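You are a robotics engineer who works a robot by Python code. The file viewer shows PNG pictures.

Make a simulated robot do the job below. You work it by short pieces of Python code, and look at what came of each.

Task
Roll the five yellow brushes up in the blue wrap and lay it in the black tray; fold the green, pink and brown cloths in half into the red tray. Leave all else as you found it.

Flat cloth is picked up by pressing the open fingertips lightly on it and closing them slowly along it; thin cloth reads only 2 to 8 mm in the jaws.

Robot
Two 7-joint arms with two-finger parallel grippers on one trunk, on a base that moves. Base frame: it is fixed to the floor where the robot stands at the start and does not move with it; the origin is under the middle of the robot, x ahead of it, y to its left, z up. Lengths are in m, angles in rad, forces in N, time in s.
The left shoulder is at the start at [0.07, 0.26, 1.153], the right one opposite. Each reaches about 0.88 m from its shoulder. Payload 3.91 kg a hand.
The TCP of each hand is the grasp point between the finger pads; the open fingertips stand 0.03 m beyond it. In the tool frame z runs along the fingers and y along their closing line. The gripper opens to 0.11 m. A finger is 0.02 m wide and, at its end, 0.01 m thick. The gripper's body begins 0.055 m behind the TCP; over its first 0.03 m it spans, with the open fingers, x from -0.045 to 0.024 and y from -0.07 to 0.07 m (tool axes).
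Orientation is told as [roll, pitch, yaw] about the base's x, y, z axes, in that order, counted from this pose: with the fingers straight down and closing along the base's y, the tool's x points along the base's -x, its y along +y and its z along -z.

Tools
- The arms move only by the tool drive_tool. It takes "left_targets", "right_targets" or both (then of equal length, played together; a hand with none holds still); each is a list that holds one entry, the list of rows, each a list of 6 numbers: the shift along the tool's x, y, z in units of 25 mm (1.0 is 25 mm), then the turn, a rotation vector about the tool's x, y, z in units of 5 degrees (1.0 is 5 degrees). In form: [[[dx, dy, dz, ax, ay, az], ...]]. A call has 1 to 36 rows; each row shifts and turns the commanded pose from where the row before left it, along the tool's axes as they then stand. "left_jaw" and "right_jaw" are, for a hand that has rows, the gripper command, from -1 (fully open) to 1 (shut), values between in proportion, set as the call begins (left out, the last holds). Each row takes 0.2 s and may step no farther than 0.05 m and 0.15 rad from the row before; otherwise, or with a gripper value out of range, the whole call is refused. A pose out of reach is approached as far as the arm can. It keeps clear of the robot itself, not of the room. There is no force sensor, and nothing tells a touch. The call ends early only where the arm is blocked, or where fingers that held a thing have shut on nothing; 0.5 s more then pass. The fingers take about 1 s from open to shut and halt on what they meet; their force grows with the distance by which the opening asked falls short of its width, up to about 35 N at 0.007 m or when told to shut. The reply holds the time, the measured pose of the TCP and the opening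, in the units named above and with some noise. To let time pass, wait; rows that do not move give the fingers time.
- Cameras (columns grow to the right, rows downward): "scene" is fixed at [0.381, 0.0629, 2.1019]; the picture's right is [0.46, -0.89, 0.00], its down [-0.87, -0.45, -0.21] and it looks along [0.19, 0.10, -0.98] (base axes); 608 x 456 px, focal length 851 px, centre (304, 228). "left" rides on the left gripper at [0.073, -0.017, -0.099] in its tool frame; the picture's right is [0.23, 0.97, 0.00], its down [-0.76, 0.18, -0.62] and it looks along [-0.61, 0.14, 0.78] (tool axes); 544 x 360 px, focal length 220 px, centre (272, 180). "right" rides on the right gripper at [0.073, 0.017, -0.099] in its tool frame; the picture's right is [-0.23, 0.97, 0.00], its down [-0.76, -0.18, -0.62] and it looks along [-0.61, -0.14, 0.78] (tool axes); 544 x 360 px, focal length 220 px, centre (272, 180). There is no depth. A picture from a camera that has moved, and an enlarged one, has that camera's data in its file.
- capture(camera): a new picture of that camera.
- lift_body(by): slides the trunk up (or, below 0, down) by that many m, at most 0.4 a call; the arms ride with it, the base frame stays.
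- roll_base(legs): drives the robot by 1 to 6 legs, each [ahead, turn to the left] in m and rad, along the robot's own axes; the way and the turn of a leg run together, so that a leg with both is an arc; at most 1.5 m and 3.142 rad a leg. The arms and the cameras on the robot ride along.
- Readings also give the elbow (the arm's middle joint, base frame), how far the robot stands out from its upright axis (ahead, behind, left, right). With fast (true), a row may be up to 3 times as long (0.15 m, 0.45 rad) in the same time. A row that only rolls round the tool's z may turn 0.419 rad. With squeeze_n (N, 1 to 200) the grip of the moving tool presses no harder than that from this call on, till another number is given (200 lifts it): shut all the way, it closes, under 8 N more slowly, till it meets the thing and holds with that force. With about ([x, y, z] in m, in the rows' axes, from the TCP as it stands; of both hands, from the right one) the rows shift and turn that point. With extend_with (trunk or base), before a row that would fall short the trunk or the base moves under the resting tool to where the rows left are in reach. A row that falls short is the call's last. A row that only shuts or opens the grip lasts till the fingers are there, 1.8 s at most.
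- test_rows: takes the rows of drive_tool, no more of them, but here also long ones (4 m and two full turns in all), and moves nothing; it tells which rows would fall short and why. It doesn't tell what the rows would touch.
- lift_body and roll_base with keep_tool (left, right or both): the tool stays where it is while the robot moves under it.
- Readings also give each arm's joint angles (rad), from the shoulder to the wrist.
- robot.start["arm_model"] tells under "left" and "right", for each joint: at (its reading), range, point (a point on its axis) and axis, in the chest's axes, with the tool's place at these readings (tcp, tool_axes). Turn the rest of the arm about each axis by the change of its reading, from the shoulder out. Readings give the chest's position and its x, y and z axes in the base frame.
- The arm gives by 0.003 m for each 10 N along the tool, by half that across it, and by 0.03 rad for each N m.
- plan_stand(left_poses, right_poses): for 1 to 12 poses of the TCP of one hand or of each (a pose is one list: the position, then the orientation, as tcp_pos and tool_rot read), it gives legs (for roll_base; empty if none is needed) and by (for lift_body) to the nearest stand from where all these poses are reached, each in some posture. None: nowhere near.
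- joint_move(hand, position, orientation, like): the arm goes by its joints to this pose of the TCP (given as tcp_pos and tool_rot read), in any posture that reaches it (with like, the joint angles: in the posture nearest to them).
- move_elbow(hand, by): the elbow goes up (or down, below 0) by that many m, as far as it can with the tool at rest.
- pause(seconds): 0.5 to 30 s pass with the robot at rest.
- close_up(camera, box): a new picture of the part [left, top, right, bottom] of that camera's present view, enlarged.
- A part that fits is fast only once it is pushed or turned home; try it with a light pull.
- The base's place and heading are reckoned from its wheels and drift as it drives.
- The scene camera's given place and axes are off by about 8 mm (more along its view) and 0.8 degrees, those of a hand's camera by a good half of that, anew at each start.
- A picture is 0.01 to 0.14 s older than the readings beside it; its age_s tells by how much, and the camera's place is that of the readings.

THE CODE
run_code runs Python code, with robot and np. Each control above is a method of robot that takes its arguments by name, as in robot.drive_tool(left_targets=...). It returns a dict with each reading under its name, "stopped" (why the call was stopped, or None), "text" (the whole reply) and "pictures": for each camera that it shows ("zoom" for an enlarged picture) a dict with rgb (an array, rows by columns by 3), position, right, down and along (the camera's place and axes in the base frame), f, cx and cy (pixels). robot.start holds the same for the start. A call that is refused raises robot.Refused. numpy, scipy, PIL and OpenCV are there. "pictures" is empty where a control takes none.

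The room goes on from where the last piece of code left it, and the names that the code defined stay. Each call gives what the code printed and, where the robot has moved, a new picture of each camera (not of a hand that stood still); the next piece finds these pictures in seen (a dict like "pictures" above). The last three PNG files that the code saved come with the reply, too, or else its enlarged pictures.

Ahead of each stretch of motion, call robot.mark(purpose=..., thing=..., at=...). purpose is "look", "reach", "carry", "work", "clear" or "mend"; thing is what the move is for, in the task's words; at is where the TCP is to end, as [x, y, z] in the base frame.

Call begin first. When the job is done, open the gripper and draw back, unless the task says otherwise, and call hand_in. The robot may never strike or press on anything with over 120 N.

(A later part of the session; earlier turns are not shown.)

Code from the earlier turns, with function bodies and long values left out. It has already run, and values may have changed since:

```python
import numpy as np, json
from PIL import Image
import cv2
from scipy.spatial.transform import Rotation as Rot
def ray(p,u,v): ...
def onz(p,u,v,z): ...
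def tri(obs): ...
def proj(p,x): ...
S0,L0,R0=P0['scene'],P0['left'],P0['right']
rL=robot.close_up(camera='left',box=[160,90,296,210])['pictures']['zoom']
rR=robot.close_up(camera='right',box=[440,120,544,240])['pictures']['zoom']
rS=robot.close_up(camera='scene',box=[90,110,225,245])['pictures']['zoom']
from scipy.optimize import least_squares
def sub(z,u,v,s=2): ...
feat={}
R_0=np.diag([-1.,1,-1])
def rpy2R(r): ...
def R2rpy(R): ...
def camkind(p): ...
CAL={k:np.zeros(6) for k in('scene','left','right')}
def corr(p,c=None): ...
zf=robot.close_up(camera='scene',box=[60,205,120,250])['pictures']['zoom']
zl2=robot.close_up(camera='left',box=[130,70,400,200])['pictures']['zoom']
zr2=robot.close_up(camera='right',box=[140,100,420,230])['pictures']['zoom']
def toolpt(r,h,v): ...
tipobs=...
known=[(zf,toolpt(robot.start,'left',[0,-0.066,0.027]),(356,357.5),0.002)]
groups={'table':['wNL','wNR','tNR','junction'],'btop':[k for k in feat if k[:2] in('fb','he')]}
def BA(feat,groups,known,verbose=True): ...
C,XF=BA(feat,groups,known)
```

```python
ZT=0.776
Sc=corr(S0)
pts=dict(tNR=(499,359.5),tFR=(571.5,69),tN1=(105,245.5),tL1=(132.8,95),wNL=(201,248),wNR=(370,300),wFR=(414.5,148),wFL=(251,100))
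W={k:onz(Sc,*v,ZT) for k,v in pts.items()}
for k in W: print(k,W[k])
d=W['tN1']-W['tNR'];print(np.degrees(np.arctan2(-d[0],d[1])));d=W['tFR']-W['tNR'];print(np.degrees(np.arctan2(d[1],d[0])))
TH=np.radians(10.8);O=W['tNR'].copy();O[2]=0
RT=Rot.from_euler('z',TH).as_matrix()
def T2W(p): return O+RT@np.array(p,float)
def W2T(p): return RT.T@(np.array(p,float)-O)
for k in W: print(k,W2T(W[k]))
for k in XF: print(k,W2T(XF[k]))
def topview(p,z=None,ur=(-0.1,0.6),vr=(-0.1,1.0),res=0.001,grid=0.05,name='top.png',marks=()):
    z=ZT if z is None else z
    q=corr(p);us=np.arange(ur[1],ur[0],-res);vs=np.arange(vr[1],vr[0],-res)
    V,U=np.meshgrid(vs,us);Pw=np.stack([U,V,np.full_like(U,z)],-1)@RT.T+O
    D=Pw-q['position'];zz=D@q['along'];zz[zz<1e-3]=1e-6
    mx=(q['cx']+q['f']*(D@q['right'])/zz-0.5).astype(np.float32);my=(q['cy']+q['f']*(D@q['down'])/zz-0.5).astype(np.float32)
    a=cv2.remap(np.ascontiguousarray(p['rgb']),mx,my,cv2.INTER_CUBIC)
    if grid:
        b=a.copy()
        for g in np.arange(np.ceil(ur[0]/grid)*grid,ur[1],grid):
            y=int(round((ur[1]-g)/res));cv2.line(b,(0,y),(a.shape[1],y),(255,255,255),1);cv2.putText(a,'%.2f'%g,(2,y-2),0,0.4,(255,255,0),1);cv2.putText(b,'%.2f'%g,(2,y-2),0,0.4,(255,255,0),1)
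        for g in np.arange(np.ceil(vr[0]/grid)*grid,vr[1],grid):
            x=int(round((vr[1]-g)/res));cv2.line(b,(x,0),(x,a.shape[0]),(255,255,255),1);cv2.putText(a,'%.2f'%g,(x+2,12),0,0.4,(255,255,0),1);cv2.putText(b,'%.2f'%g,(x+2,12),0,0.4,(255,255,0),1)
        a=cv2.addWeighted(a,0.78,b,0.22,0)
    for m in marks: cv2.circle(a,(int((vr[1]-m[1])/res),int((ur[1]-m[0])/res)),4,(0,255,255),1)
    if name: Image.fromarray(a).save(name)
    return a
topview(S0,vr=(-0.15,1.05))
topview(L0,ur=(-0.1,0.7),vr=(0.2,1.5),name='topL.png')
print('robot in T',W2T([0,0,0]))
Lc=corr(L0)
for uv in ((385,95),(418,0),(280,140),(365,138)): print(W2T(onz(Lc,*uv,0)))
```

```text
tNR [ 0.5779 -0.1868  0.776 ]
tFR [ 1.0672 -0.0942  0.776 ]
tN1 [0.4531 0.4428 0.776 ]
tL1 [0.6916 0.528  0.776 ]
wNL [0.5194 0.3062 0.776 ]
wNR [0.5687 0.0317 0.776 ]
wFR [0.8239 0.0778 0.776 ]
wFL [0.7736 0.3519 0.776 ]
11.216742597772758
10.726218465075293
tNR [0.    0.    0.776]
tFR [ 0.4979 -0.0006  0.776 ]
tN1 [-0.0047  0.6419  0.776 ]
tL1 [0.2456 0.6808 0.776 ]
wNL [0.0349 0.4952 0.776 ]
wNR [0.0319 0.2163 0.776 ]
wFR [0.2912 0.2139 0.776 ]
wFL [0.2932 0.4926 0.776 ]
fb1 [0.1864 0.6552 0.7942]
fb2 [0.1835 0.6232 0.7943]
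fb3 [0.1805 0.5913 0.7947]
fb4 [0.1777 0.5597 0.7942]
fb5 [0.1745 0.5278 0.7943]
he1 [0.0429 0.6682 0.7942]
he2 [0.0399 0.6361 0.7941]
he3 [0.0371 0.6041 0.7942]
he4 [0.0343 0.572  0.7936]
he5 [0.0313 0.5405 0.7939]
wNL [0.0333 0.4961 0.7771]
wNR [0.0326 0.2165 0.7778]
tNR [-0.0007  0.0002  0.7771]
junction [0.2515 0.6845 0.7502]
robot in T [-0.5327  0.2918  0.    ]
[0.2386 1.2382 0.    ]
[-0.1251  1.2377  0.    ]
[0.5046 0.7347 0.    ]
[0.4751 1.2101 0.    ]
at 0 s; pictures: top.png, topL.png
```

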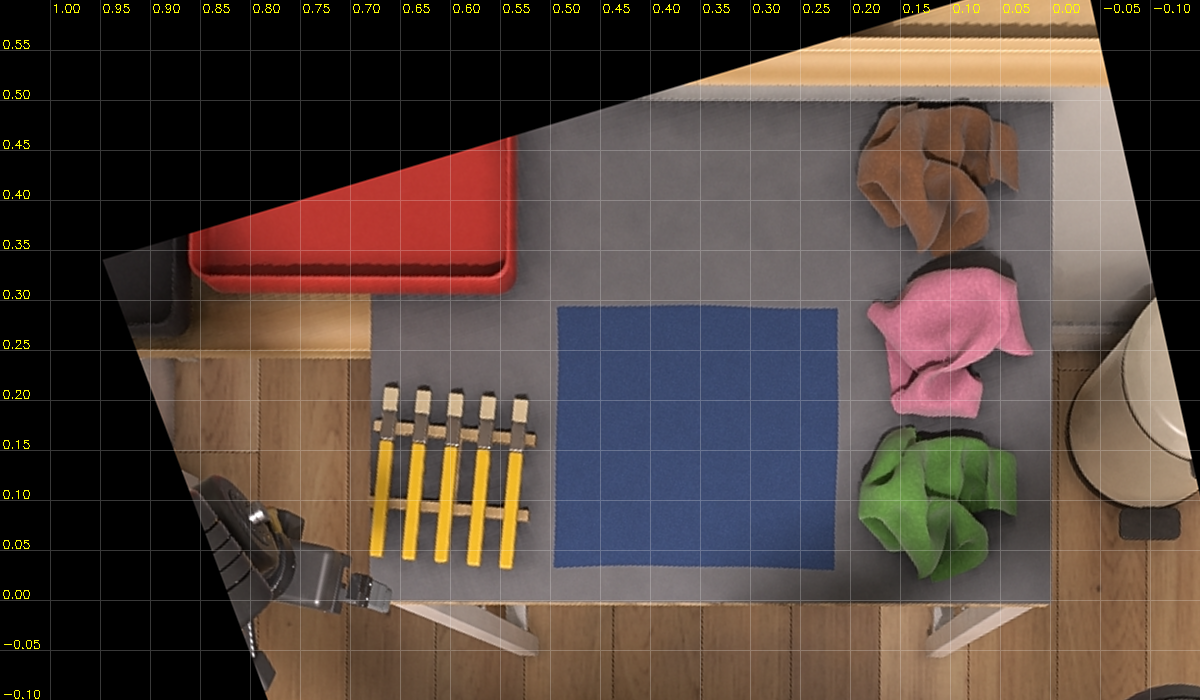

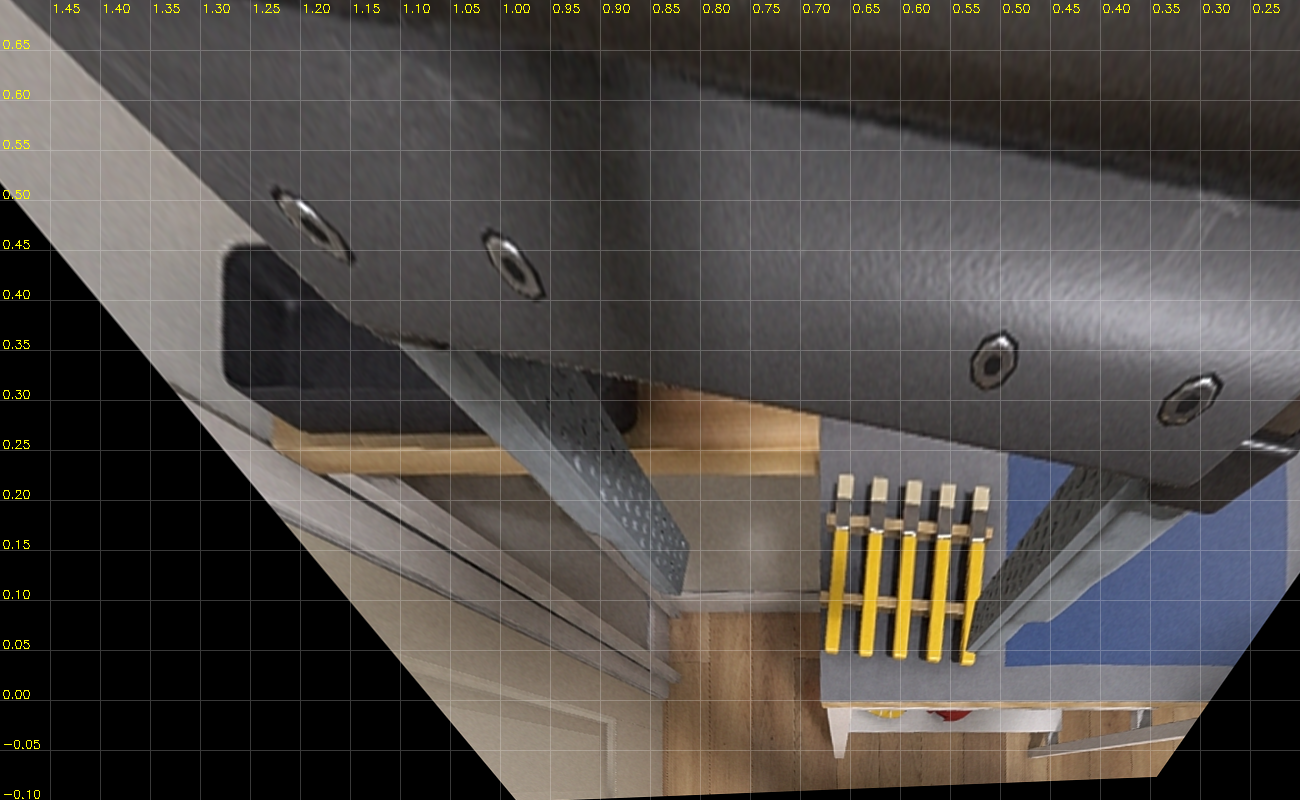

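```python
print('lower shelf FL',W2T(tri([(corr(zl2),537/2,38/2),(corr(R0),403,61.5)])[0]),'FR',W2T(tri([(corr(zr2),211,106.5),(corr(L0),101.5,49)])[0]))
AM=robot.start['arm_model']
def fk(h,q):
    m=AM[h];R=np.eye(3);t=np.zeros(3);pts=[];axs=[]
    for i in range(7):
        a=np.array(m['axis'][i]);a=a/np.linalg.norm(a);p=np.array(m['point'][i])
        pts.append(R@p+t);axs.append(R@a)
        Ri=Rot.from_rotvec(a*(q[i]-m['at'][i])).as_matrix()
        t=t+R@(p-Ri@p);R=R@Ri
    return R@np.array(m['tcp'])+t,R@np.array(m['tool_axes']).T,np.array(pts),np.array(axs)
def ik(h,p,R,q0,margin=0.03,it=150):
    rg=np.array(AM[h]['range']);lo,hi=rg[:,0]+margin,rg[:,1]-margin;q=np.clip(np.array(q0,float),lo,hi)
    for _ in range(it):
        pp,RR,pts,axs=fk(h,q);e=np.r_[p-pp,0.25*Rot.from_matrix(R@RR.T).as_rotvec()]
        if np.linalg.norm(e)<3e-4: break
        J=np.vstack([np.cross(axs,pp-pts).T,0.25*axs.T]);act=np.ones(7)
        for _ in range(3):
            Ja=J*act;dq=Ja.T@np.linalg.solve(Ja@Ja.T+4e-4*np.eye(6),e)
            bad=((q<=lo+1e-9)&(dq<0))|((q>=hi-1e-9)&(dq>0))
            if not bad.any(): break
            act[bad]=0
        q=np.clip(q+dq*min(1,0.3/max(abs(dq).max(),1e-9)),lo,hi)
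    return q,np.linalg.norm(e)
# tool orientation in the table frame: yaw about z, then lean (fingers point toward +u by lu, toward +v by lv), degrees
def RTool(yaw,lu=0,lv=0):
    return Rot.from_rotvec(np.radians([lv,-lu,0])).as_matrix()@Rot.from_euler('z',yaw,degrees=True).as_matrix()@R_0
def reach(h,stand,pT,Rt,q0=None):
    u,v,th,z=stand;Rb=Rot.from_euler('z',th,degrees=True).as_matrix()
    q,e=ik(h,Rb.T@(np.array(pT)-[u,v,z]),Rb.T@Rt,AM[h]['at'] if q0 is None else q0)
    el=Rb@fk(h,q)[2][3]+[u,v,z]
    return q,e,el
tests=[('left',(0.12,0.56,0.815),RTool(-5)),('left',(0.12,0.64,0.815),RTool(-5)),('left',(0.2,0.355,0.81),RTool(-90)),
('left',(0.28,0.44,0.806),RTool(-90)),('right',(0.28,0.27,0.806),RTool(-90)),('left',(0.045,0.44,0.806),RTool(-90)),('right',(0.045,0.27,0.806),RTool(-90)),
('left',(0.327,1.035,0.82),RTool(-90,15)),('left',(0.327,1.035,0.92),RTool(-90,15)),('right',(0.42,0.1,0.81),RTool(-90,15)),('right',(0.05,0.1,0.81),RTool(-90)),
('right',(0.345,0.565,0.82),RTool(-90,15)),('right',(0.44,0.565,0.94),RTool(-90,45)),('left',(0.44,0.815,0.94),RTool(-90,45))]
for stand in [(-0.31,0.45,0,1.15),(-0.31,0.5,0,1.15),(-0.28,0.48,3,1.12)]:
    print(stand)
    for h,p,R in tests:
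        q,e,el=reach(h,stand,p,R);print(' ',h,p,'%.4f'%e,np.round(q,2),np.round(el,2))
```

```text
lower shelf FL [0.0513 0.6427 0.1864] FR [0.0749 0.0009 0.1078]
(-0.31, 0.45, 0, 1.15)
  left (0.12, 0.56, 0.815) 0.1290 [-1.12  2.54  0.78  2.27 -0.66 -0.05  2.97] [0.06 0.91 1.27]
  left (0.12, 0.64, 0.815) 0.0780 [-1.12  2.54  0.72  2.25 -0.73 -0.07  2.97] [0.06 0.91 1.27]
  left (0.2, 0.355, 0.81) 0.2957 [-1.12  2.54  1.    2.24 -0.64 -0.09  1.52] [0.06 0.9  1.28]
  left (0.28, 0.44, 0.806) 0.2557 [-1.12  2.54  0.94  2.09 -0.66 -0.05  1.39] [0.06 0.9  1.27]
  right (0.28, 0.27, 0.806) 0.0001 [ 1.64  0.29 -2.04  1.36 -1.14  0.16 -2.05] [0.13 0.11 1.16]
  left (0.045, 0.44, 0.806) 0.2245 [-1.12  2.54  0.76  2.34 -0.43 -0.03  1.47] [0.06 0.91 1.27]
  right (0.045, 0.27, 0.806) 0.0000 [ 1.65  0.4  -2.06  2.34 -1.18 -0.25 -1.27] [0.12 0.07 1.16]
  left (0.327, 1.035, 0.82) 0.0431 [-1.12  2.39  0.19  1.28 -0.34  0.38  0.71] [0.03 0.96 1.24]
  left (0.327, 1.035, 0.92) 0.0003 [-1.06  2.46  0.16  1.12 -0.39  0.61  0.71] [0.03 0.94 1.27]
  right (0.42, 0.1, 0.81) 0.0002 [ 1.56  0.38 -2.06  0.74 -0.97  0.23 -2.64] [0.12 0.08 1.13]
  right (0.05, 0.1, 0.81) 0.0002 [ 1.83  0.92 -2.32  2.32 -1.06 -0.23 -1.86] [ 0.   -0.1   1.19]
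  right (0.345, 0.565, 0.82) 0.0201 [ 1.18 -0.37 -0.69  0.5  -1.05 -1.17 -2.97] [0.09 0.35 1.04]
  right (0.44, 0.565, 0.94) 0.0013 [ 1.4  -0.37 -1.11  0.49 -0.73 -0.96 -2.97] [0.1  0.35 1.11]
  left (0.44, 0.815, 0.94) 0.0183 [-1.12  2.54  0.58  1.49 -0.35 -0.19  0.9 ] [0.06 0.91 1.27]
(-0.31, 0.5, 0, 1.15)
  left (0.12, 0.56, 0.815) 0.1633 [-1.12  2.54  0.82  2.28 -0.62 -0.04  2.97] [0.06 0.96 1.27]
  left (0.12, 0.64, 0.815) 0.1092 [-1.12  2.54  0.76  2.26 -0.69 -0.05  2.97] [0.06 0.96 1.27]
  left (0.2, 0.355, 0.81) 0.3321 [-1.12  2.54  1.05  2.27 -0.64 -0.11  1.56] [0.06 0.95 1.28]
  left (0.28, 0.44, 0.806) 0.2886 [-1.12  2.54  1.02  2.18 -0.71 -0.13  1.48] [0.06 0.95 1.28]
  right (0.28, 0.27, 0.806) 0.0001 [ 1.65  0.39 -2.05  1.39 -1.14  0.15 -2.13] [0.12 0.12 1.16]
  left (0.045, 0.44, 0.806) 0.2560 [-1.12  2.54  1.03  2.48 -0.72 -0.22  1.76] [0.06 0.95 1.28]
  right (0.045, 0.27, 0.806) 0.0000 [ 1.66  0.56 -2.08  2.37 -1.18 -0.27 -1.41] [0.09 0.06 1.16]
  left (0.327, 1.035, 0.82) 0.0314 [-1.12  2.54  0.03  1.36 -0.13  0.32  0.93] [0.05 0.97 1.26]
  left (0.327, 1.035, 0.92) 0.0001 [-1.02  2.5   0.2   1.27 -0.42  0.51  0.78] [0.04 0.98 1.28]
  right (0.42, 0.1, 0.81) 0.0002 [ 1.54  0.41 -2.08  0.63 -0.96  0.31 -2.75] [0.12 0.11 1.12]
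  right (0.05, 0.1, 0.81) 0.0000 [ 1.87  1.07 -2.34  2.25 -1.08 -0.19 -2.07] [-0.04 -0.08  1.19]
  right (0.345, 0.565, 0.82) 0.0047 [ 1.53 -0.37 -1.99  0.56 -1.16  0.09 -2.13] [0.1  0.4  1.12]
  right (0.44, 0.565, 0.94) 0.0001 [ 1.67 -0.31 -1.96  0.7  -0.97 -0.3  -2.09] [0.11 0.38 1.17]
  left (0.44, 0.815, 0.94) 0.0370 [-1.12  2.54  0.67  1.57 -0.42 -0.26  0.92] [0.06 0.96 1.27]
(-0.28, 0.48, 3, 1.12)
  left (0.12, 0.56, 0.815) 0.1492 [-1.12  2.54  0.89  2.33 -0.68 -0.02  2.97] [0.07 0.95 1.24]
  left (0.12, 0.64, 0.815) 0.0939 [-1.12  2.54  0.84  2.31 -0.77 -0.03  2.97] [0.07 0.96 1.24]
  left (0.2, 0.355, 0.81) 0.3192 [-1.12  2.54  1.13  2.35 -0.7  -0.15  1.6 ] [0.07 0.95 1.25]
  left (0.28, 0.44, 0.806) 0.2761 [-1.12  2.54  1.07  2.22 -0.73 -0.14  1.47] [0.07 0.95 1.25]
  right (0.28, 0.27, 0.806) 0.0000 [ 1.72  0.49 -2.02  1.64 -1.18  0.1  -1.95] [0.16 0.09 1.16]
  left (0.045, 0.44, 0.806) 0.2421 [-1.12  2.54  1.11  2.48 -0.75 -0.18  1.81] [0.07 0.95 1.25]
  right (0.045, 0.27, 0.806) 0.0133 [ 1.98  0.31 -2.54  2.48 -0.71 -0.29 -1.26] [0.15 0.14 1.24]
  left (0.327, 1.035, 0.82) 0.0088 [-1.12  2.54  0.1   1.31 -0.2   0.4   0.86] [0.06 0.97 1.23]
  left (0.327, 1.035, 0.92) 0.0001 [-0.95  2.51  0.2   1.31 -0.46  0.54  0.74] [0.03 0.98 1.28]
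  right (0.42, 0.1, 0.81) 0.0002 [ 1.65  0.64 -2.02  1.1  -1.02  0.1  -2.57] [0.13 0.04 1.13]
  right (0.05, 0.1, 0.81) 0.0001 [ 2.09  1.11 -2.53  2.46 -1.08 -0.22 -1.9 ] [-0.01 -0.1   1.19]
  right (0.345, 0.565, 0.82) 0.0001 [ 1.65 -0.28 -2.01  0.9  -1.17  0.09 -1.86] [0.15 0.37 1.13]
  right (0.44, 0.565, 0.94) 0.0001 [ 1.77 -0.23 -1.94  0.95 -1.1  -0.35 -1.89] [0.15 0.36 1.18]
  left (0.44, 0.815, 0.94) 0.0199 [-1.12  2.54  0.78  1.59 -0.52 -0.26  0.89] [0.07 0.96 1.24]
at 0 s; pictures: none, as the robot has not moved
```

```python
def mirror_seed():
    pR,RR,ptsR,_=fk('right',AM['right']['at']);best=[]
    M=np.diag([1,-1,1.])
    for s5 in(1,-1):
        for s6 in(1,-1):
            for s7 in(1,-1):
                q=np.array(AM['right']['at'])*[1,1,1,1,s5,s6,s7];p,R,_,_=fk('left',q)
                print(s5,s6,s7,p-M@pR,np.round(R2rpy(R),2))
mirror_seed()
```

```text
1 1 1 [-0.0001 -0.0003 -0.0001] [-0.  0. -0.]
1 1 -1 [-0.     -0.0004 -0.0001] [-0.   -0.   -1.49]
1 -1 1 [ 0.0776 -0.0721  0.032 ] [-0.43 -0.42  0.09]
1 -1 -1 [ 0.0776 -0.0721  0.032 ] [ 0.43 -0.42 -1.58]
-1 1 1 [-0.2166 -0.0436  0.4276] [-2.19  0.1  -1.44]
-1 1 -1 [-0.2166 -0.0436  0.4276] [-2.87 -0.93 -0.14]
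-1 -1 1 [-0.139  -0.1153  0.4596] [-2.52  0.4  -1.13]
-1 -1 -1 [-0.139  -0.1154  0.4596] [-2.62 -0.53  0.09]
at 0 s; pictures: none, as the robot has not moved
```

```python
def reach2(h,stand,pT,Rt):
    out=[]
    for q7 in(-2,0,2):
        q,e,el=reach(h,stand,pT,Rt,[1.7,0.5,-1.7,1.7,-1.0,0,q7]);out.append((round(e,3),abs(q[6]),q,el))
    out.sort(key=lambda t:t[:2]);return out[0][2],out[0][0],out[0][3]
tests=[('left',(0.12,0.56,0.815),RTool(-5)),('left',(0.12,0.56,0.815),RTool(175)),('left',(0.12,0.64,0.815),RTool(175)),('left',(0.2,0.355,0.81),RTool(90)),('left',(0.2,0.355,0.81),RTool(-90)),
('left',(0.28,0.44,0.806),RTool(90)),('right',(0.28,0.27,0.806),RTool(-90)),('left',(0.045,0.44,0.806),RTool(90)),('right',(0.045,0.27,0.806),RTool(-90)),
('left',(0.327,1.035,0.82),RTool(90,15)),('left',(0.327,1.035,0.92),RTool(90,15)),('left',(0.327,1.035,0.82),RTool(90,0)),('right',(0.42,0.1,0.81),RTool(180,15)),('right',(0.05,0.1,0.81),RTool(180)),
('right',(0.345,0.565,0.82),RTool(-90,15)),('right',(0.44,0.565,0.94),RTool(-90,45)),('left',(0.44,0.815,0.94),RTool(90,45)),('left',(0.345,0.815,0.82),RTool(90,0))]
for stand in [(-0.31,0.46,0,1.15),(-0.30,0.5,0,1.12)]:
    print(stand)
    for h,p,R in tests:
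        q,e,el=reach2(h,stand,p,R);print(' ',h,p,np.round(np.degrees(R2rpy(R))),'%.4f'%e,np.round(q,2),np.round(el,2))
```

```text
(-0.31, 0.46, 0, 1.15)
  left (0.12, 0.56, 0.815) [ 0.  0. -5.] 0.0000 [ 1.92  0.04 -2.39  2.01 -0.71  0.02 -2.97] [0.12 0.71 1.26]
  left (0.12, 0.56, 0.815) [  0.   0. 175.] 0.0000 [ 1.51  0.26 -1.75  1.96 -1.41 -0.13  0.04] [0.13 0.79 1.12]
  left (0.12, 0.64, 0.815) [  0.   0. 175.] 0.0000 [ 1.77  0.39 -2.16  2.09 -1.03 -0.08 -0.04] [0.12 0.84 1.2 ]
  left (0.2, 0.355, 0.81) [ 0.  0. 90.] 0.0000 [ 1.65 -0.37 -2.09  1.09 -1.1   0.32 -1.62] [0.1  0.56 1.16]
  left (0.2, 0.355, 0.81) [  0.   0. -90.] 0.0000 [ 1.49 -0.34 -1.76  0.95 -1.4   0.03  1.3 ] [0.11 0.57 1.12]
  left (0.28, 0.44, 0.806) [ 0.  0. 90.] 0.0000 [ 1.69 -0.26 -2.32  1.01 -0.92  0.49 -1.75] [0.12 0.6  1.17]
  right (0.28, 0.27, 0.806) [  0.   0. -90.] 0.0000 [ 1.75  0.24 -2.29  1.42 -0.92  0.27 -1.94] [0.13 0.13 1.2 ]
  left (0.045, 0.44, 0.806) [ 0.  0. 90.] 0.0000 [ 1.67 -0.16 -1.99  1.95 -1.12 -0.06 -1.07] [0.13 0.63 1.18]
  right (0.045, 0.27, 0.806) [  0.   0. -90.] 0.0000 [ 1.56  0.47 -1.92  2.35 -1.32 -0.26 -1.29] [0.11 0.06 1.14]
  left (0.327, 1.035, 0.82) [-15.   0.  90.] 0.0000 [ 1.74  0.79 -2.46  0.98 -0.68  0.41 -2.72] [0.04 0.98 1.17]
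  left (0.327, 1.035, 0.92) [-15.   0.  90.] 0.0000 [ 1.96  0.81 -2.46  1.04 -0.88  0.45 -2.78] [0.02 0.98 1.23]
  left (0.327, 1.035, 0.82) [ 0.  0. 90.] 0.0070 [ 1.55  0.52 -2.54  0.4  -0.99  0.85 -2.97] [0.1  0.89 1.12]
  right (0.42, 0.1, 0.81) [  0.  15. 180.] 0.0000 [ 1.68  0.33 -2.54  0.88 -0.61  0.44 -0.72] [0.12 0.09 1.16]
  right (0.05, 0.1, 0.81) [  0.   0. 180.] 0.0000 [ 1.75  0.99 -2.18  2.31 -1.16 -0.22 -0.33] [-0.01 -0.1   1.17]
  right (0.345, 0.565, 0.82) [ 15.   0. -90.] 0.0140 [ 1.2  -0.37 -0.69  0.46 -1.06 -1.16 -2.97] [0.09 0.36 1.05]
  right (0.44, 0.565, 0.94) [ 45.  -0. -90.] 0.0000 [ 1.47 -0.37 -1.27  0.46 -0.86 -0.82 -2.77] [0.1  0.36 1.12]
  left (0.44, 0.815, 0.94) [-45.  -0.  90.] 0.0000 [ 1.91  0.62 -2.34  1.42 -0.51 -0.23 -2.32] [0.07 0.92 1.24]
  left (0.345, 0.815, 0.82) [ 0.  0. 90.] 0.0000 [ 1.75  0.37 -2.51  1.05 -0.84  0.55 -2.33] [0.12 0.84 1.19]
(-0.3, 0.5, 0, 1.12)
  left (0.12, 0.56, 0.815) [ 0.  0. -5.] 0.0000 [ 1.75  0.11 -1.97  1.99 -1.15  0.01 -2.96] [0.15 0.77 1.18]
  left (0.12, 0.56, 0.815) [  0.   0. 175.] 0.0000 [ 1.57  0.16 -1.72  1.96 -1.44 -0.06  0.14] [0.15 0.79 1.12]
  left (0.12, 0.64, 0.815) [  0.   0. 175.] 0.0000 [ 1.58  0.37 -1.74  2.11 -1.42 -0.08  0.07] [0.13 0.87 1.12]
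  left (0.2, 0.355, 0.81) [ 0.  0. 90.] 0.0150 [ 1.52 -0.37 -1.67  0.97 -1.44 -0.   -1.8 ] [0.11 0.59 1.1 ]
  left (0.2, 0.355, 0.81) [  0.   0. -90.] 0.0150 [ 1.52 -0.37 -1.67  0.97 -1.44 -0.    1.34] [0.11 0.59 1.1 ]
  left (0.28, 0.44, 0.806) [ 0.  0. 90.] 0.0000 [ 1.74 -0.35 -2.31  0.96 -0.95  0.56 -1.71] [0.12 0.61 1.16]
  right (0.28, 0.27, 0.806) [  0.   0. -90.] 0.0000 [ 1.82  0.36 -2.27  1.52 -0.97  0.26 -1.99] [0.13 0.13 1.19]
  left (0.045, 0.44, 0.806) [ 0.  0. 90.] 0.0000 [ 1.74 -0.25 -1.93  1.9  -1.14  0.03 -1.01] [0.13 0.64 1.17]
  right (0.045, 0.27, 0.806) [  0.   0. -90.] 0.0000 [ 1.63  0.6  -1.91  2.46 -1.34 -0.2  -1.31] [0.1  0.05 1.13]
  left (0.327, 1.035, 0.82) [-15.   0.  90.] 0.0000 [ 1.85  0.83 -2.41  1.2  -0.78  0.28 -2.66] [0.04 1.03 1.17]
  left (0.327, 1.035, 0.92) [-15.   0.  90.] 0.0000 [ 2.05  0.83 -2.4   1.22 -0.98  0.35 -2.7 ] [0.02 1.03 1.22]
  left (0.327, 1.035, 0.82) [ 0.  0. 90.] 0.0000 [ 1.75  0.59 -2.54  0.81 -0.97  0.68 -2.79] [0.09 0.96 1.15]
  right (0.42, 0.1, 0.81) [  0.  15. 180.] 0.0000 [ 1.75  0.42 -2.54  0.95 -0.64  0.45 -0.78] [0.12 0.1  1.16]
  right (0.05, 0.1, 0.81) [  0.   0. 180.] 0.0000 [ 1.65  1.19 -1.88  2.33 -1.38 -0.14 -0.44] [-0.06 -0.1   1.12]
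  right (0.345, 0.565, 0.82) [ 15.   0. -90.] 0.0000 [ 1.7  -0.37 -2.26  0.81 -1.    0.32 -1.82] [0.11 0.4  1.14]
  right (0.44, 0.565, 0.94) [ 45.  -0. -90.] 0.0000 [ 1.88 -0.37 -2.36  0.89 -0.84 -0.01 -1.7 ] [0.11 0.4  1.2 ]
  left (0.44, 0.815, 0.94) [-45.  -0.  90.] 0.0000 [ 1.97  0.57 -2.3   1.5  -0.61 -0.27 -2.22] [0.08 0.95 1.23]
  left (0.345, 0.815, 0.82) [ 0.  0. 90.] 0.0000 [ 1.83  0.35 -2.44  1.17 -0.91  0.5  -2.25] [0.13 0.87 1.19]
at 0 s; pictures: none, as the robot has not moved
```

```python
from scipy.spatial.transform import Slerp
ST=dict(robot.start);CMD={}
def sync(r,hands=('left','right')):
    for h in hands: CMD[h]=(np.array(r[h+'_tcp_pos'],float),rpy2R(r[h+'_tool_rot']))
sync(ST)
def upd(r):
    for k,v in r.items():
        if k!='pictures': ST[k]=v
def poseT(h,r=None):
    r=ST if r is None else r
    return W2T(r[h+'_tcp_pos']),RT.T@rpy2R(r[h+'_tool_rot'])
def cmdT(h): return W2T(CMD[h][0]),RT.T@CMD[h][1]
def show(r=None):
    r=ST if r is None else r
    print('t',r.get('clock'),'stopped',r.get('stopped'),'chest z',r['chest position'][2])
    for h in('left','right'):
        p,R=poseT(h,r);e=np.array(r[h+'_tcp_pos'])-CMD[h][0];a=np.degrees(Rot.from_matrix(rpy2R(r[h+'_tool_rot'])@CMD[h][1].T).magnitude())
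        print(' ',h,'T',p,'rpy',np.round(np.degrees(R2rpy(R)),1),'w',r[h+'_gripper_width'],'err mm',np.round(RT.T@e*1000,1),'%.1f deg'%a,'q',np.round(r[h+'_joint angles'],2))
def dense(way,N=40):
    # way: list of (p,R); returns poses at N samples a segment
    P=[];Rs=[]
    for (p0,Ra),(p1,Rb) in zip(way[:-1],way[1:]):
        rv=Rot.from_matrix(Rb@Ra.T).as_rotvec()
        for s in np.arange(N)/N: P.append(p0+(p1-p0)*s);Rs.append(Rot.from_rotvec(rv*s).as_matrix()@Ra)
    P.append(way[-1][0]);Rs.append(way[-1][1]);return np.array(P),Rot.from_matrix(np.array(Rs))
def plan(ways,v=0.2,w=0.65,ease=True):
    # ways: hand -> waypoints (told frame), equal in number; v: m/s, one number or one a segment
    N=40;D={h:dense([CMD[h]]+ws,N) for h,ws in ways.items()};ns=len(next(iter(ways.values())))
    vs=np.repeat(np.broadcast_to(v,(ns,)),N);dt=np.full(ns*N,1e-6)
    for P,Rs in D.values():
        dt=np.maximum(dt,np.linalg.norm(np.diff(P,axis=0),axis=1)/vs);dt=np.maximum(dt,(Rs[1:]*Rs[:-1].inv()).magnitude()/w)
    t=np.r_[0,np.cumsum(dt)];n=max(1,int(np.ceil(t[-1]/0.2+(1 if ease and t[-1]>0.3 else 0))))
    wt=np.ones(n)
    if ease and n>=3: wt[0]=0.55;wt[-1]=0.45
    ts=np.cumsum(wt)/wt.sum()*t[-1];ts[-1]=t[-1]
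    out={}
    for h,(P,Rs) in D.items():
        out[h]=list(zip(np.stack([np.interp(ts,t,P[:,i]) for i in range(3)],1),Slerp(t,Rs)(ts).as_matrix()))
    return out
def rows_of(h,poses):
    p,R=CMD[h];rows=[]
    for p1,R1 in poses:
        rows.append([float(x) for x in np.r_[R.T@(p1-p)/0.025,Rot.from_matrix(R.T@R1).as_rotvec()/np.radians(5)]]);p,R=p1,R1
    return rows
def jaw(wd): return float(np.clip(1-2*wd/0.11,-1,1))
def toW(ws): return [(T2W(p),RT@R) for p,R in ws]
def go(left=None,right=None,v=0.2,w=0.65,lj=None,rj=None,world=False,test=False,hold=0,quiet=False,**kw):
    ways={h:(list(x) if world else toW(x)) for h,x in(('left',left),('right',right)) if x is not None}
    pl=plan(ways,v,w)
    for h in pl: pl[h]+=[pl[h][-1]]*hold
    n=len(next(iter(pl.values())))
    if test:
        k=int(np.ceil(n/36));r=robot.test_rows(**{h+'_targets':[rows_of(h,pl[h][::-1][::k][::-1])] for h in pl});print(n,'rows:',r['text']);return r
    for i in range(0,n,36):
        a={h+'_targets':[rows_of(h,pl[h][i:i+36])] for h in pl}
        if lj is not None: a['left_jaw']=jaw(lj)
        if rj is not None: a['right_jaw']=jaw(rj)
        r=robot.drive_tool(**a,**kw);upd(r)
        for h in pl: CMD[h]=pl[h][i:i+36][-1]
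        if r['stopped']:
            print('STOPPED',r['stopped'],r['text']);show();sync(r,list(pl));return r
    if not quiet: show()
    return r
def grip(lj=None,rj=None,n=1,quiet=False,**kw):
    a={}
    if lj is not None: a.update(left_targets=[[[0.]*6]*n],left_jaw=jaw(lj))
    if rj is not None: a.update(right_targets=[[[0.]*6]*n],right_jaw=jaw(rj))
    r=robot.drive_tool(**a,**kw);upd(r)
    if not quiet: show()
    return r
def cap(c,box=None,name=None,s=2):
    r=robot.capture(camera=c) if box is None else robot.close_up(camera=c,box=[int(b) for b in box])
    p=r['pictures'][c if box is None else 'zoom'];p['kind']=c
    if name:
        im=Image.fromarray(p['rgb']);im.resize((im.width*s,im.height*s),Image.LANCZOS).save(name+'.png')
    return p
tgt=[(np.array([0.36,-0.28,1.0]),RTool(-90))]
go(right=tgt,world=True,test=True)
robot.mark(purpose='reach',thing='blue wrap',at=[0.36,-0.28,1.0])
r=go(right=tgt,world=True,v=0.22);print(r['text'])
```

```text
14 rows: every row is in reach
t 3.5 stopped None chest z 1.1529
  left T [-0.0119  0.6645  1.0116] rpy [ -0.    0.1 -10.9] w 0.11 err mm [ 0.1  0.1 -0.3] 0.1 deg q [-0.51  2.32  0.3   1.97 -1.    0.46  2.41]
  right T [-0.2309 -0.0506  0.9998] rpy [  -0.1   -0.1 -100.8] w 0.11 err mm [ 0.6  0.1 -0.2] 0.2 deg q [ 2.4   0.71 -2.23  2.49 -1.06  0.31 -1.49]
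clock: 3.5
left_tcp_pos: [0.4417, 0.4637, 1.0116]
left_tool_rot: [0.0, 0.002, -0.002]
left_gripper_width: 0.11
left_joint angles: [-0.506, 2.318, 0.302, 1.969, -1.004, 0.459, 2.41]
left_elbow: [0.224, 0.531, 1.369]
right_tcp_pos: [0.3606, -0.2798, 0.9998]
right_tool_rot: [-0.002, -0.002, -1.571]
right_gripper_width: 0.11
right_joint angles: [2.395, 0.712, -2.232, 2.489, -1.061, 0.312, -1.489]
right_elbow: [0.289, -0.489, 1.362]
right joints allow a turn about the tool's z of: [4.538, -1.396]
trunk travel left (down, up): [-0.663, 0.277]
robot x, y, heading: [-0.0023, -0.0017, 0.003]
stands out: [0.5, 0.28, 0.62, 0.57]
chest position: [0.0002, 0.0002, 1.1529]
chest axes: [[1.0, 0.0, -0.0002], [0.0, 1.0, -0.0002], [0.0002, 0.0002, 1.0]]
at 3 s; pictures: scene, right
```

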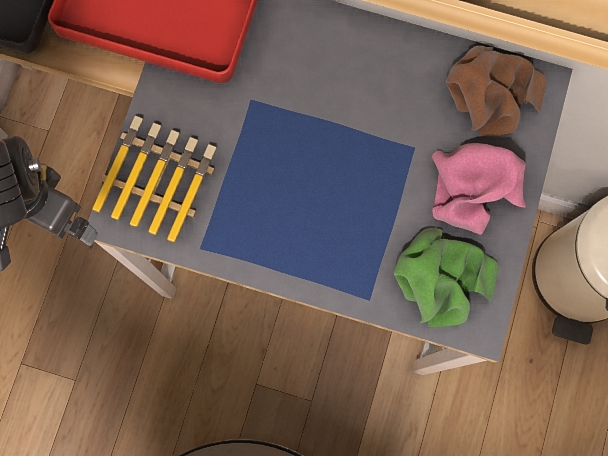

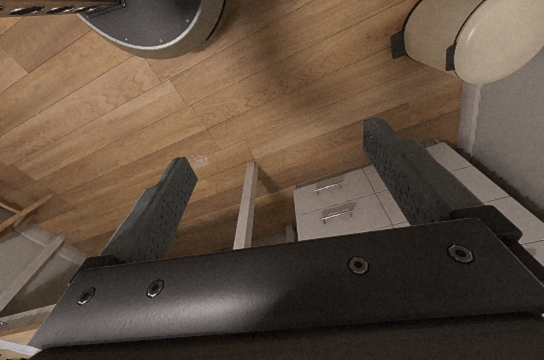

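```python
robot.mark(purpose='reach',thing='yellow brushes',at=[float(x) for x in T2W([0.12,0.565,0.97])])
q,e=ik('left',np.array([0.41,0.095,0.97-1.153]),RTool(175),[1.9,0.2,-2.1,2.0,-1.0,0,0.1]);print(q,e)
r=robot.joint_move(hand='left',position=[0.41,0.095,0.97],orientation=[0,0,float(np.radians(175))],like=[float(x) for x in q]);upd(r);sync(r,['left']);show()
x,y,th=r['robot x, y, heading'];g=T2W([-0.295,0.465,0]);d=g[:2]-[x,y];a=np.arctan2(d[1],d[0])
print(g,np.degrees(a-th),np.linalg.norm(d),np.degrees(TH-a),r['stands out'])
```

```text
[ 2.0977  0.2215 -1.9558  2.1626 -1.0726  0.287   0.2552] 4.506656037044665e-06
t 9.1 stopped None chest z 1.1532
  left T [-0.1119  0.308   0.9699] rpy [  0.2   0.1 164. ] w 0.11 err mm [0. 0. 0.] 0.0 deg q [ 2.11  0.22 -1.98  2.17 -1.05  0.29  0.26]
  right T [-0.2309 -0.0508  0.9997] rpy [   0.    -0.1 -100.8] w 0.11 err mm [ 0.6 -0.1 -0.3] 0.1 deg q [ 2.4   0.71 -2.23  2.49 -1.06  0.31 -1.49]
[0.201  0.2147 0.    ] 46.60702493995151 0.296903791929756 -35.97891227849075 [0.51, 0.28, 0.39, 0.57]
at 9 s; pictures: scene, left
```

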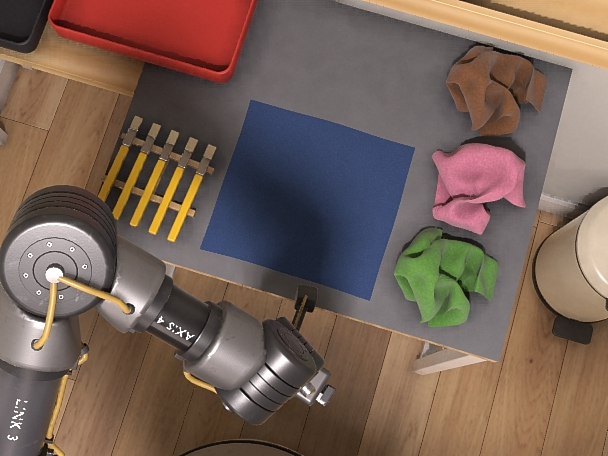

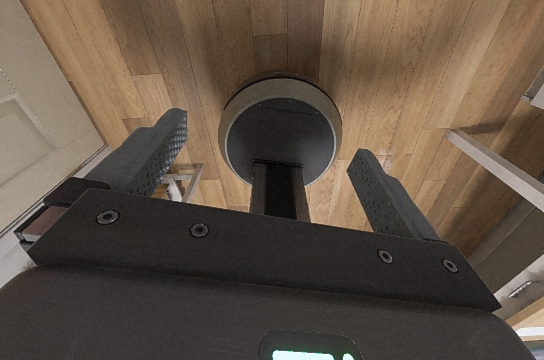

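```python
robot.mark(purpose='reach',thing='yellow brushes',at=[float(x) for x in T2W([0.115,0.56,0.97])])
r=robot.roll_base(legs=[[0,float(a-th)],[float(np.linalg.norm(d)),0],[0,float(TH-a)]]);upd(r);sync(r);show()
x,y,th=r['robot x, y, heading'];print(W2T([x,y,0]),np.degrees(th-TH));print(r['text'])
```

```text
t 17.4 stopped stopped in leg 2: the robot was blocked (the scanner: something stands in an arm's way); the commanded pose is now the measured one chest z 1.1532
  left T [-0.0604  0.7429  0.9698] rpy [   0.1    0.1 -149.5] w 0.11 err mm [0. 0. 0.] 0.0 deg q [ 2.11  0.22 -1.97  2.17 -1.05  0.29  0.26]
  right T [0.1153 0.4077 0.9999] rpy [ -0.   -0.1 -54.7] w 0.11 err mm [0. 0. 0.] 0.0 deg q [ 2.4   0.71 -2.23  2.49 -1.06  0.31 -1.48]
[-0.3395  0.4289  0.    ] 35.437694067057436
clock: 17.4
left_tcp_pos: [0.3794, 0.5316, 0.9698]
left_tool_rot: [0.002, 0.002, -2.421]
left_gripper_width: 0.11
left_joint angles: [2.11, 0.216, -1.974, 2.166, -1.051, 0.286, 0.264]
left_elbow: [0.214, 0.675, 1.336]
right_tcp_pos: [0.6148, 0.2353, 0.9999]
right_tool_rot: [0.0, -0.002, -0.766]
right_gripper_width: 0.11
right_joint angles: [2.395, 0.71, -2.232, 2.492, -1.061, 0.311, -1.485]
right_elbow: [0.716, 0.04, 1.363]
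trunk travel left (down, up): [-0.663, 0.277]
robot x, y, heading: [0.1641, 0.1709, 0.807]
stands out: [0.51, 0.28, 0.39, 0.57]
chest position: [0.1636, 0.1704, 1.1532]
chest axes: [[0.6938, 0.7202, -0.0001], [-0.7202, 0.6938, 0.0001], [0.0002, 0.0, 1.0]]
stopped in leg 2: the robot was blocked (the scanner: something stands in an arm's way); the commanded pose is now the measured one
at 17 s; pictures: scene, right, left
```

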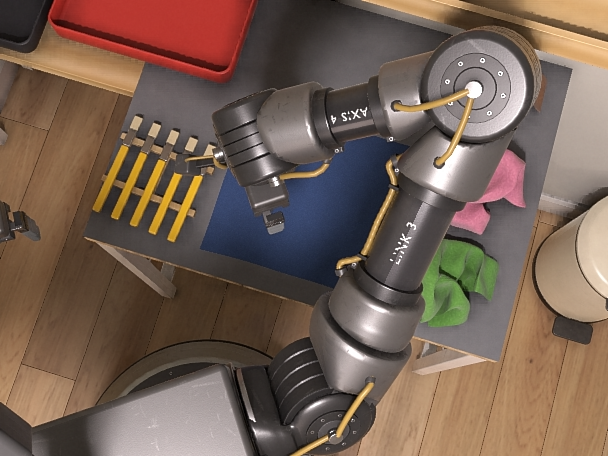

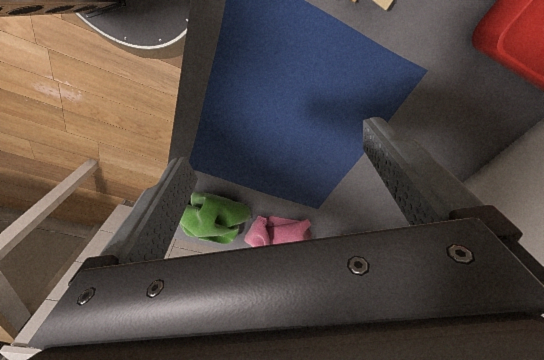

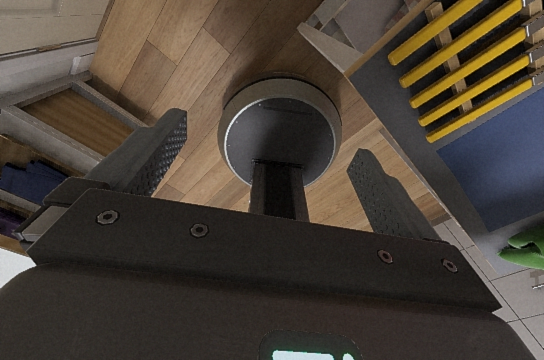

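```python
for k in seen: seen[k]['kind']=k
V1=dict(seen)
robot.mark(purpose='reach',thing='yellow brushes',at=[float(x) for x in T2W([0.115,0.54,0.97])])
r=robot.roll_base(legs=[[0.045,float(TH-th)]]);upd(r);sync(r);show()
x,y,th=r['robot x, y, heading'];print(W2T([x,y,0]),np.degrees(th-TH))
```

```text
t 19.6 stopped None chest z 1.1532
  left T [0.1122 0.5406 0.9699] rpy [  0.1   0.1 175.7] w 0.11 err mm [0. 0. 0.] 0.0 deg q [ 2.11  0.22 -1.97  2.17 -1.05  0.29  0.26]
  right T [0.0649 0.1651 0.9998] rpy [  0.   -0.1 -89.6] w 0.11 err mm [0. 0. 0.] 0.0 deg q [ 2.4   0.71 -2.23  2.49 -1.06  0.31 -1.48]
[-0.297   0.4466  0.    ] 0.2580854460248877
at 20 s; pictures: scene, right, left
```

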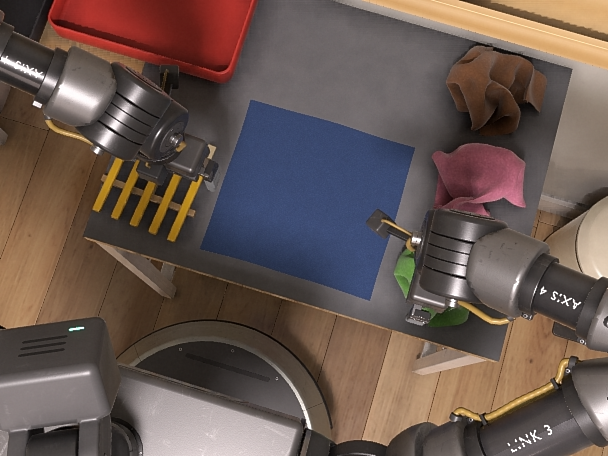

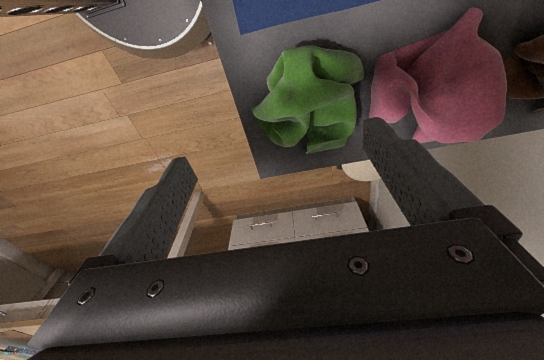

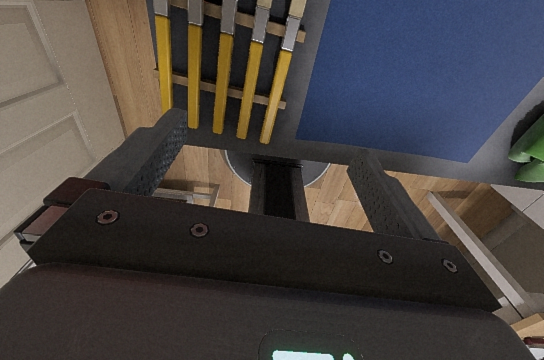

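```python
for k in seen: seen[k]['kind']=k
V2=dict(seen)
z1=cap('left',[140,0,367,150]);z2=cap('left',[290,40,544,208]);z3=cap('right',[200,0,480,185])
def overlay(z,pts,name,s=2,T=False):
    im=Image.fromarray(z['rgb']);a=np.array(im.resize((im.width*s,im.height*s),Image.LANCZOS));q=corr(z)
    for k,X in pts.items():
        X=T2W(X) if T else X
        if (X-q['position'])@q['along']<0.01: continue
        uv=proj(q,X)*s
        if abs(uv).max()<4000: cv2.circle(a,(int(uv[0]),int(uv[1])),3,(255,0,0),-1);cv2.putText(a,k,(int(uv[0])+4,int(uv[1])),0,0.45,(0,255,255),1)
    Image.fromarray(a).save(name+'.png')
for z,n in((z1,'a'),(z2,'b'),(z3,'c')): overlay(z,XF,n)
```

```text
at 20 s; pictures: a.png, b.png, c.png
```

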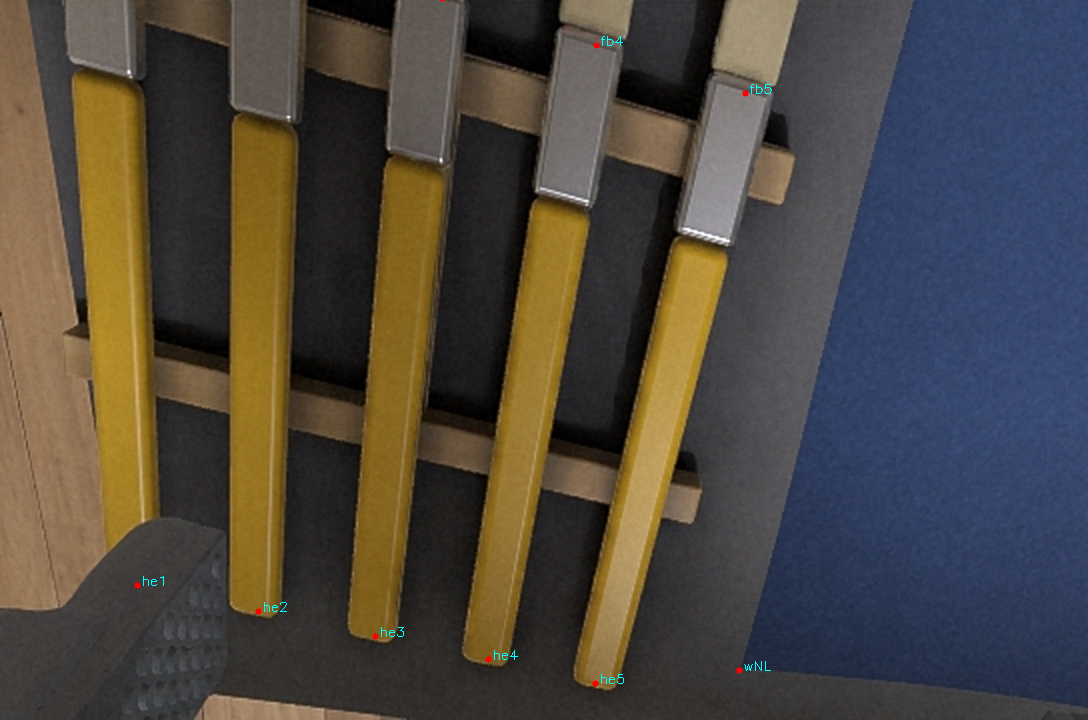

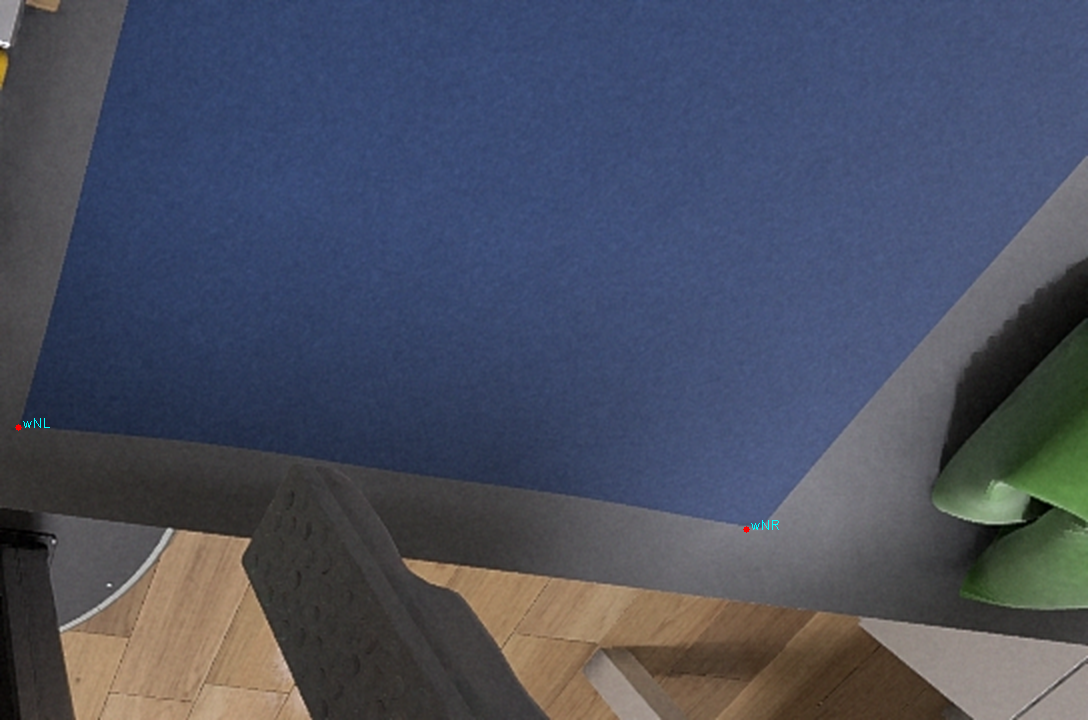

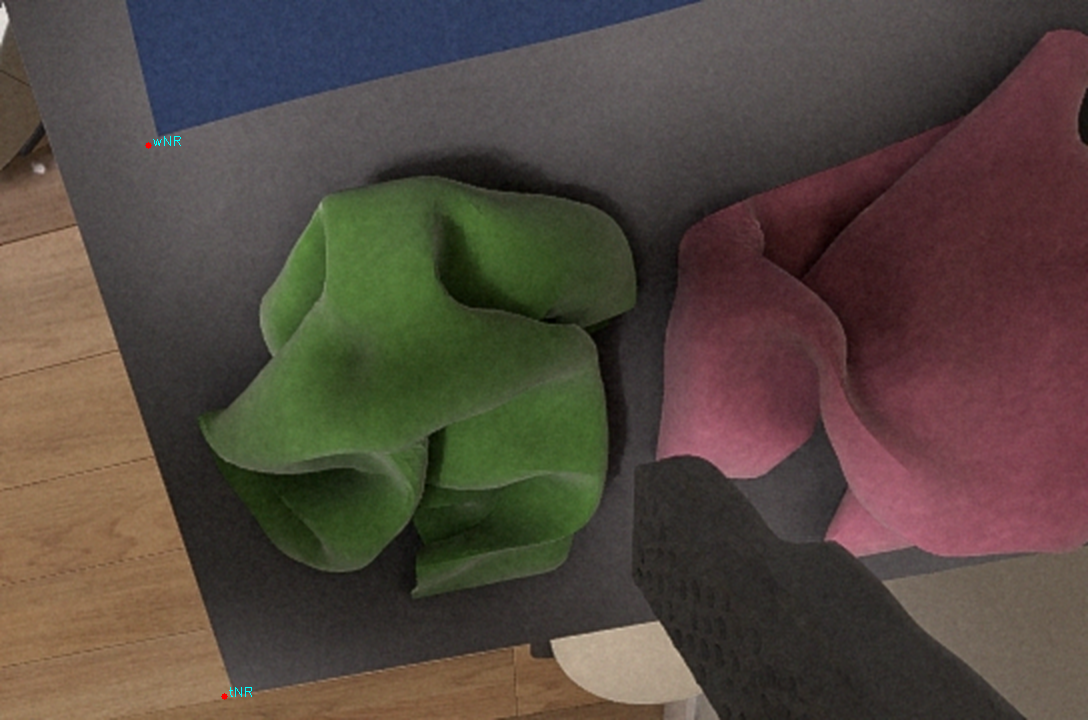

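```python
DR={0:np.zeros(3),2:np.zeros(3)};PIV={0:np.zeros(3),2:np.array([x,y,0])}
for z in(z1,z2,z3): z['stand']=2
def corr_true(p,c=None,dr=None):
    q=corr0(p,c)
    s=p.get('stand',0)
    if p['kind']!='scene' and s:
        d=DR[s] if dr is None else dr[s];Rd=Rot.from_euler('z',d[2]).as_matrix()
        q['position']=PIV[s]+Rd@(q['position']-PIV[s])+[d[0],d[1],0]
        for k in('right','down','along'): q[k]=Rd@q[k]
    return q
corr0=corr
hf={1:((104,73),(768,514),(394,241)),2:((262,117),(660,503),(519,288)),3:((416,160),(551,492),(643,338)),4:((562,201),(441,481),(768,386)),5:((703,240),(330,471),(893,435))}
for i,(a_,b_,c_) in hf.items(): feat['hf%d'%i]=[sub(z1,*a_),sub(rL,*b_),sub(rS,*c_)]
feat['fb4'].append(sub(z1,596,32));feat['fb5'].append(sub(z1,745,78))
feat['wNL']+= [sub(z1,743,670),sub(z2,22,427)];feat['wNR']+=[sub(z2,766,526),sub(z3,160,136)];feat['tNR'].append(sub(z3,233,694))
feat['rNLf']=[sub(z1,64,335),sub(rL,849,345),sub(rS,240,437)];feat['rNLn']=[sub(z1,67,376),sub(rL,850,314),sub(rS,224,471)]
feat['rFRf']=[sub(z1,795,152),sub(rL,287,505),sub(rS,988,393)];feat['rFRn']=[sub(z1,783,205),sub(rL,286,478),sub(rS,972,433)]
feat['rNRf']=[sub(z1,702,490),sub(rS,862,680)];feat['rNRn']=[sub(z1,694,523),sub(rS,847,718)]
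feat.pop('junction')
groups={'table':['wNL','wNR','tNR'],'btop':[k for k in feat if k[:2] in('fb','hf')],'he':[k for k in feat if k[:2]=='he'],'rail':[k for k in feat if k[0]=='r']}
def BA2(verbose=True):
    names=list(feat);X0=np.array([tri([(corr_true(p),u,v) for p,u,v in feat[k]])[0] for k in names]);ss=[s for s in DR if s];n0=21+3*len(ss)
    def unpack(x): return {'scene':x[:6],'left':x[6:12],'right':x[12:18]},x[18:21],{s:x[21+3*i:24+3*i] for i,s in enumerate(ss)},x[n0:].reshape(-1,3)
    def res(x):
        C,g,D,X=unpack(x);r=[];cache={}
        def cc(p):
            if id(p) not in cache: cache[id(p)]=corr_true(p,C[p['kind']],D)
            return cache[id(p)]
        r+=list(C['scene']/np.array([.006,.006,.012,.012,.012,.012]))
        for h in('left','right'): r+=list(C[h]/np.array([.003,.003,.005,.007,.007,.007]))
        r+=list((g-[.0105,.055,.03])/[.001,.001,.0007])
        for s in ss: r+=list(D[s]/[.01,.01,.02])
        for h,z,(sx,sy),(u,v) in tipobs:
            r+=list((proj(cc(z),toolpt(robot.start,h,[sx*g[0],sy*g[1],g[2]]))-[u/2,v/2])/1.5)
        for p,Xk,uv,s in known:
            d=np.linalg.norm(Xk-p['position']);r+=list((proj(cc(p),Xk)-uv)/p['f']*d/s)
        for k,Xk in zip(names,X):
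            for p,u,v in feat[k]:
                d=np.linalg.norm(Xk-p['position']);s=np.hypot(0.0007,d/p['f']*0.7)
                r+=list((proj(cc(p),Xk)-[u,v])/p['f']*d/s)
        for gname,ks in groups.items():
            zz=np.array([X[names.index(k),2] for k in ks]);r+=list((zz-zz.mean())/0.001)
        return np.array(r)
    s=least_squares(res,np.r_[CAL['scene'],CAL['left'],CAL['right'],.0105,.055,.03,np.concatenate([DR[s] for s in ss]),X0.ravel()],x_scale=0.001,loss='soft_l1')
    C,g,D,X=unpack(s.x);sd=np.sqrt(np.diag(np.linalg.inv(s.jac.T@s.jac)))
    CAL.update(C);DR.update(D)
    if verbose:
        print('cost',2*s.cost,len(s.fun)-len(s.x));print(C,g,D)
        for i,k in enumerate(names): print(k,RT0.T@(X[i]-O0),sd[n0+3*i:n0+3+3*i])
    return dict(zip(names,X))
O0=O.copy();RT0=RT.copy();TH0=TH
XF=BA2()
```

```text
cost 36.04610564195373 108
{'scene': array([ 0.0009,  0.0029, -0.0029, -0.0138,  0.008 , -0.0009]), 'left': array([-0.0017,  0.0027,  0.003 ,  0.0014, -0.0013,  0.0014]), 'right': array([ 0.0001, -0.0046,  0.0057, -0.0047, -0.0047, -0.0065])} [0.0098 0.0561 0.0299] {2: array([-0.0038, -0.0014, -0.0035])}
fb1 [0.1846 0.6538 0.7975] [0.0021 0.0012 0.0032]
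fb2 [0.1818 0.622  0.7976] [0.0021 0.0012 0.0032]
fb3 [0.179  0.5902 0.7979] [0.0022 0.0011 0.0032]
fb4 [0.1762 0.5585 0.7974] [0.0021 0.0011 0.0032]
fb5 [0.1733 0.5269 0.7975] [0.0021 0.0011 0.0032]
he1 [0.042  0.667  0.7963] [0.0016 0.001  0.0031]
he2 [0.0391 0.635  0.7962] [0.0016 0.0009 0.0031]
he3 [0.0363 0.603  0.7963] [0.0016 0.0009 0.0031]
he4 [0.0336 0.5711 0.7958] [0.0016 0.0009 0.003 ]
he5 [0.0306 0.5397 0.7962] [0.0017 0.0009 0.003 ]
wNL [0.0317 0.4951 0.7804] [0.0018 0.001  0.0029]
wNR [0.0321 0.216  0.781 ] [0.0026 0.0012 0.003 ]
tNR [-0.0012  0.0005  0.7804] [0.0029 0.0022 0.0031]
hf1 [0.1547 0.6574 0.7976] [0.0019 0.0011 0.0032]
hf2 [0.152  0.6256 0.7976] [0.0019 0.0011 0.0032]
hf3 [0.1491 0.5936 0.7975] [0.0019 0.001  0.0032]
hf4 [0.1463 0.5618 0.7975] [0.002  0.001  0.0032]
hf5 [0.1436 0.53   0.7976] [0.002  0.0011 0.0031]
rNLf [0.1004 0.6782 0.7906] [0.0017 0.0011 0.0032]
rNLn [0.0911 0.6788 0.7908] [0.0017 0.001  0.0031]
rFRf [0.1618 0.5125 0.7908] [0.0021 0.0011 0.0032]
rFRn [0.1517 0.5133 0.7906] [0.0021 0.0011 0.0032]
rNRf [0.0866 0.5194 0.791 ] [0.0019 0.0011 0.0032]
rNRn [0.0773 0.5199 0.7908] [0.0019 0.0011 0.0032]
at 20 s; pictures: none, as the robot has not moved
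```

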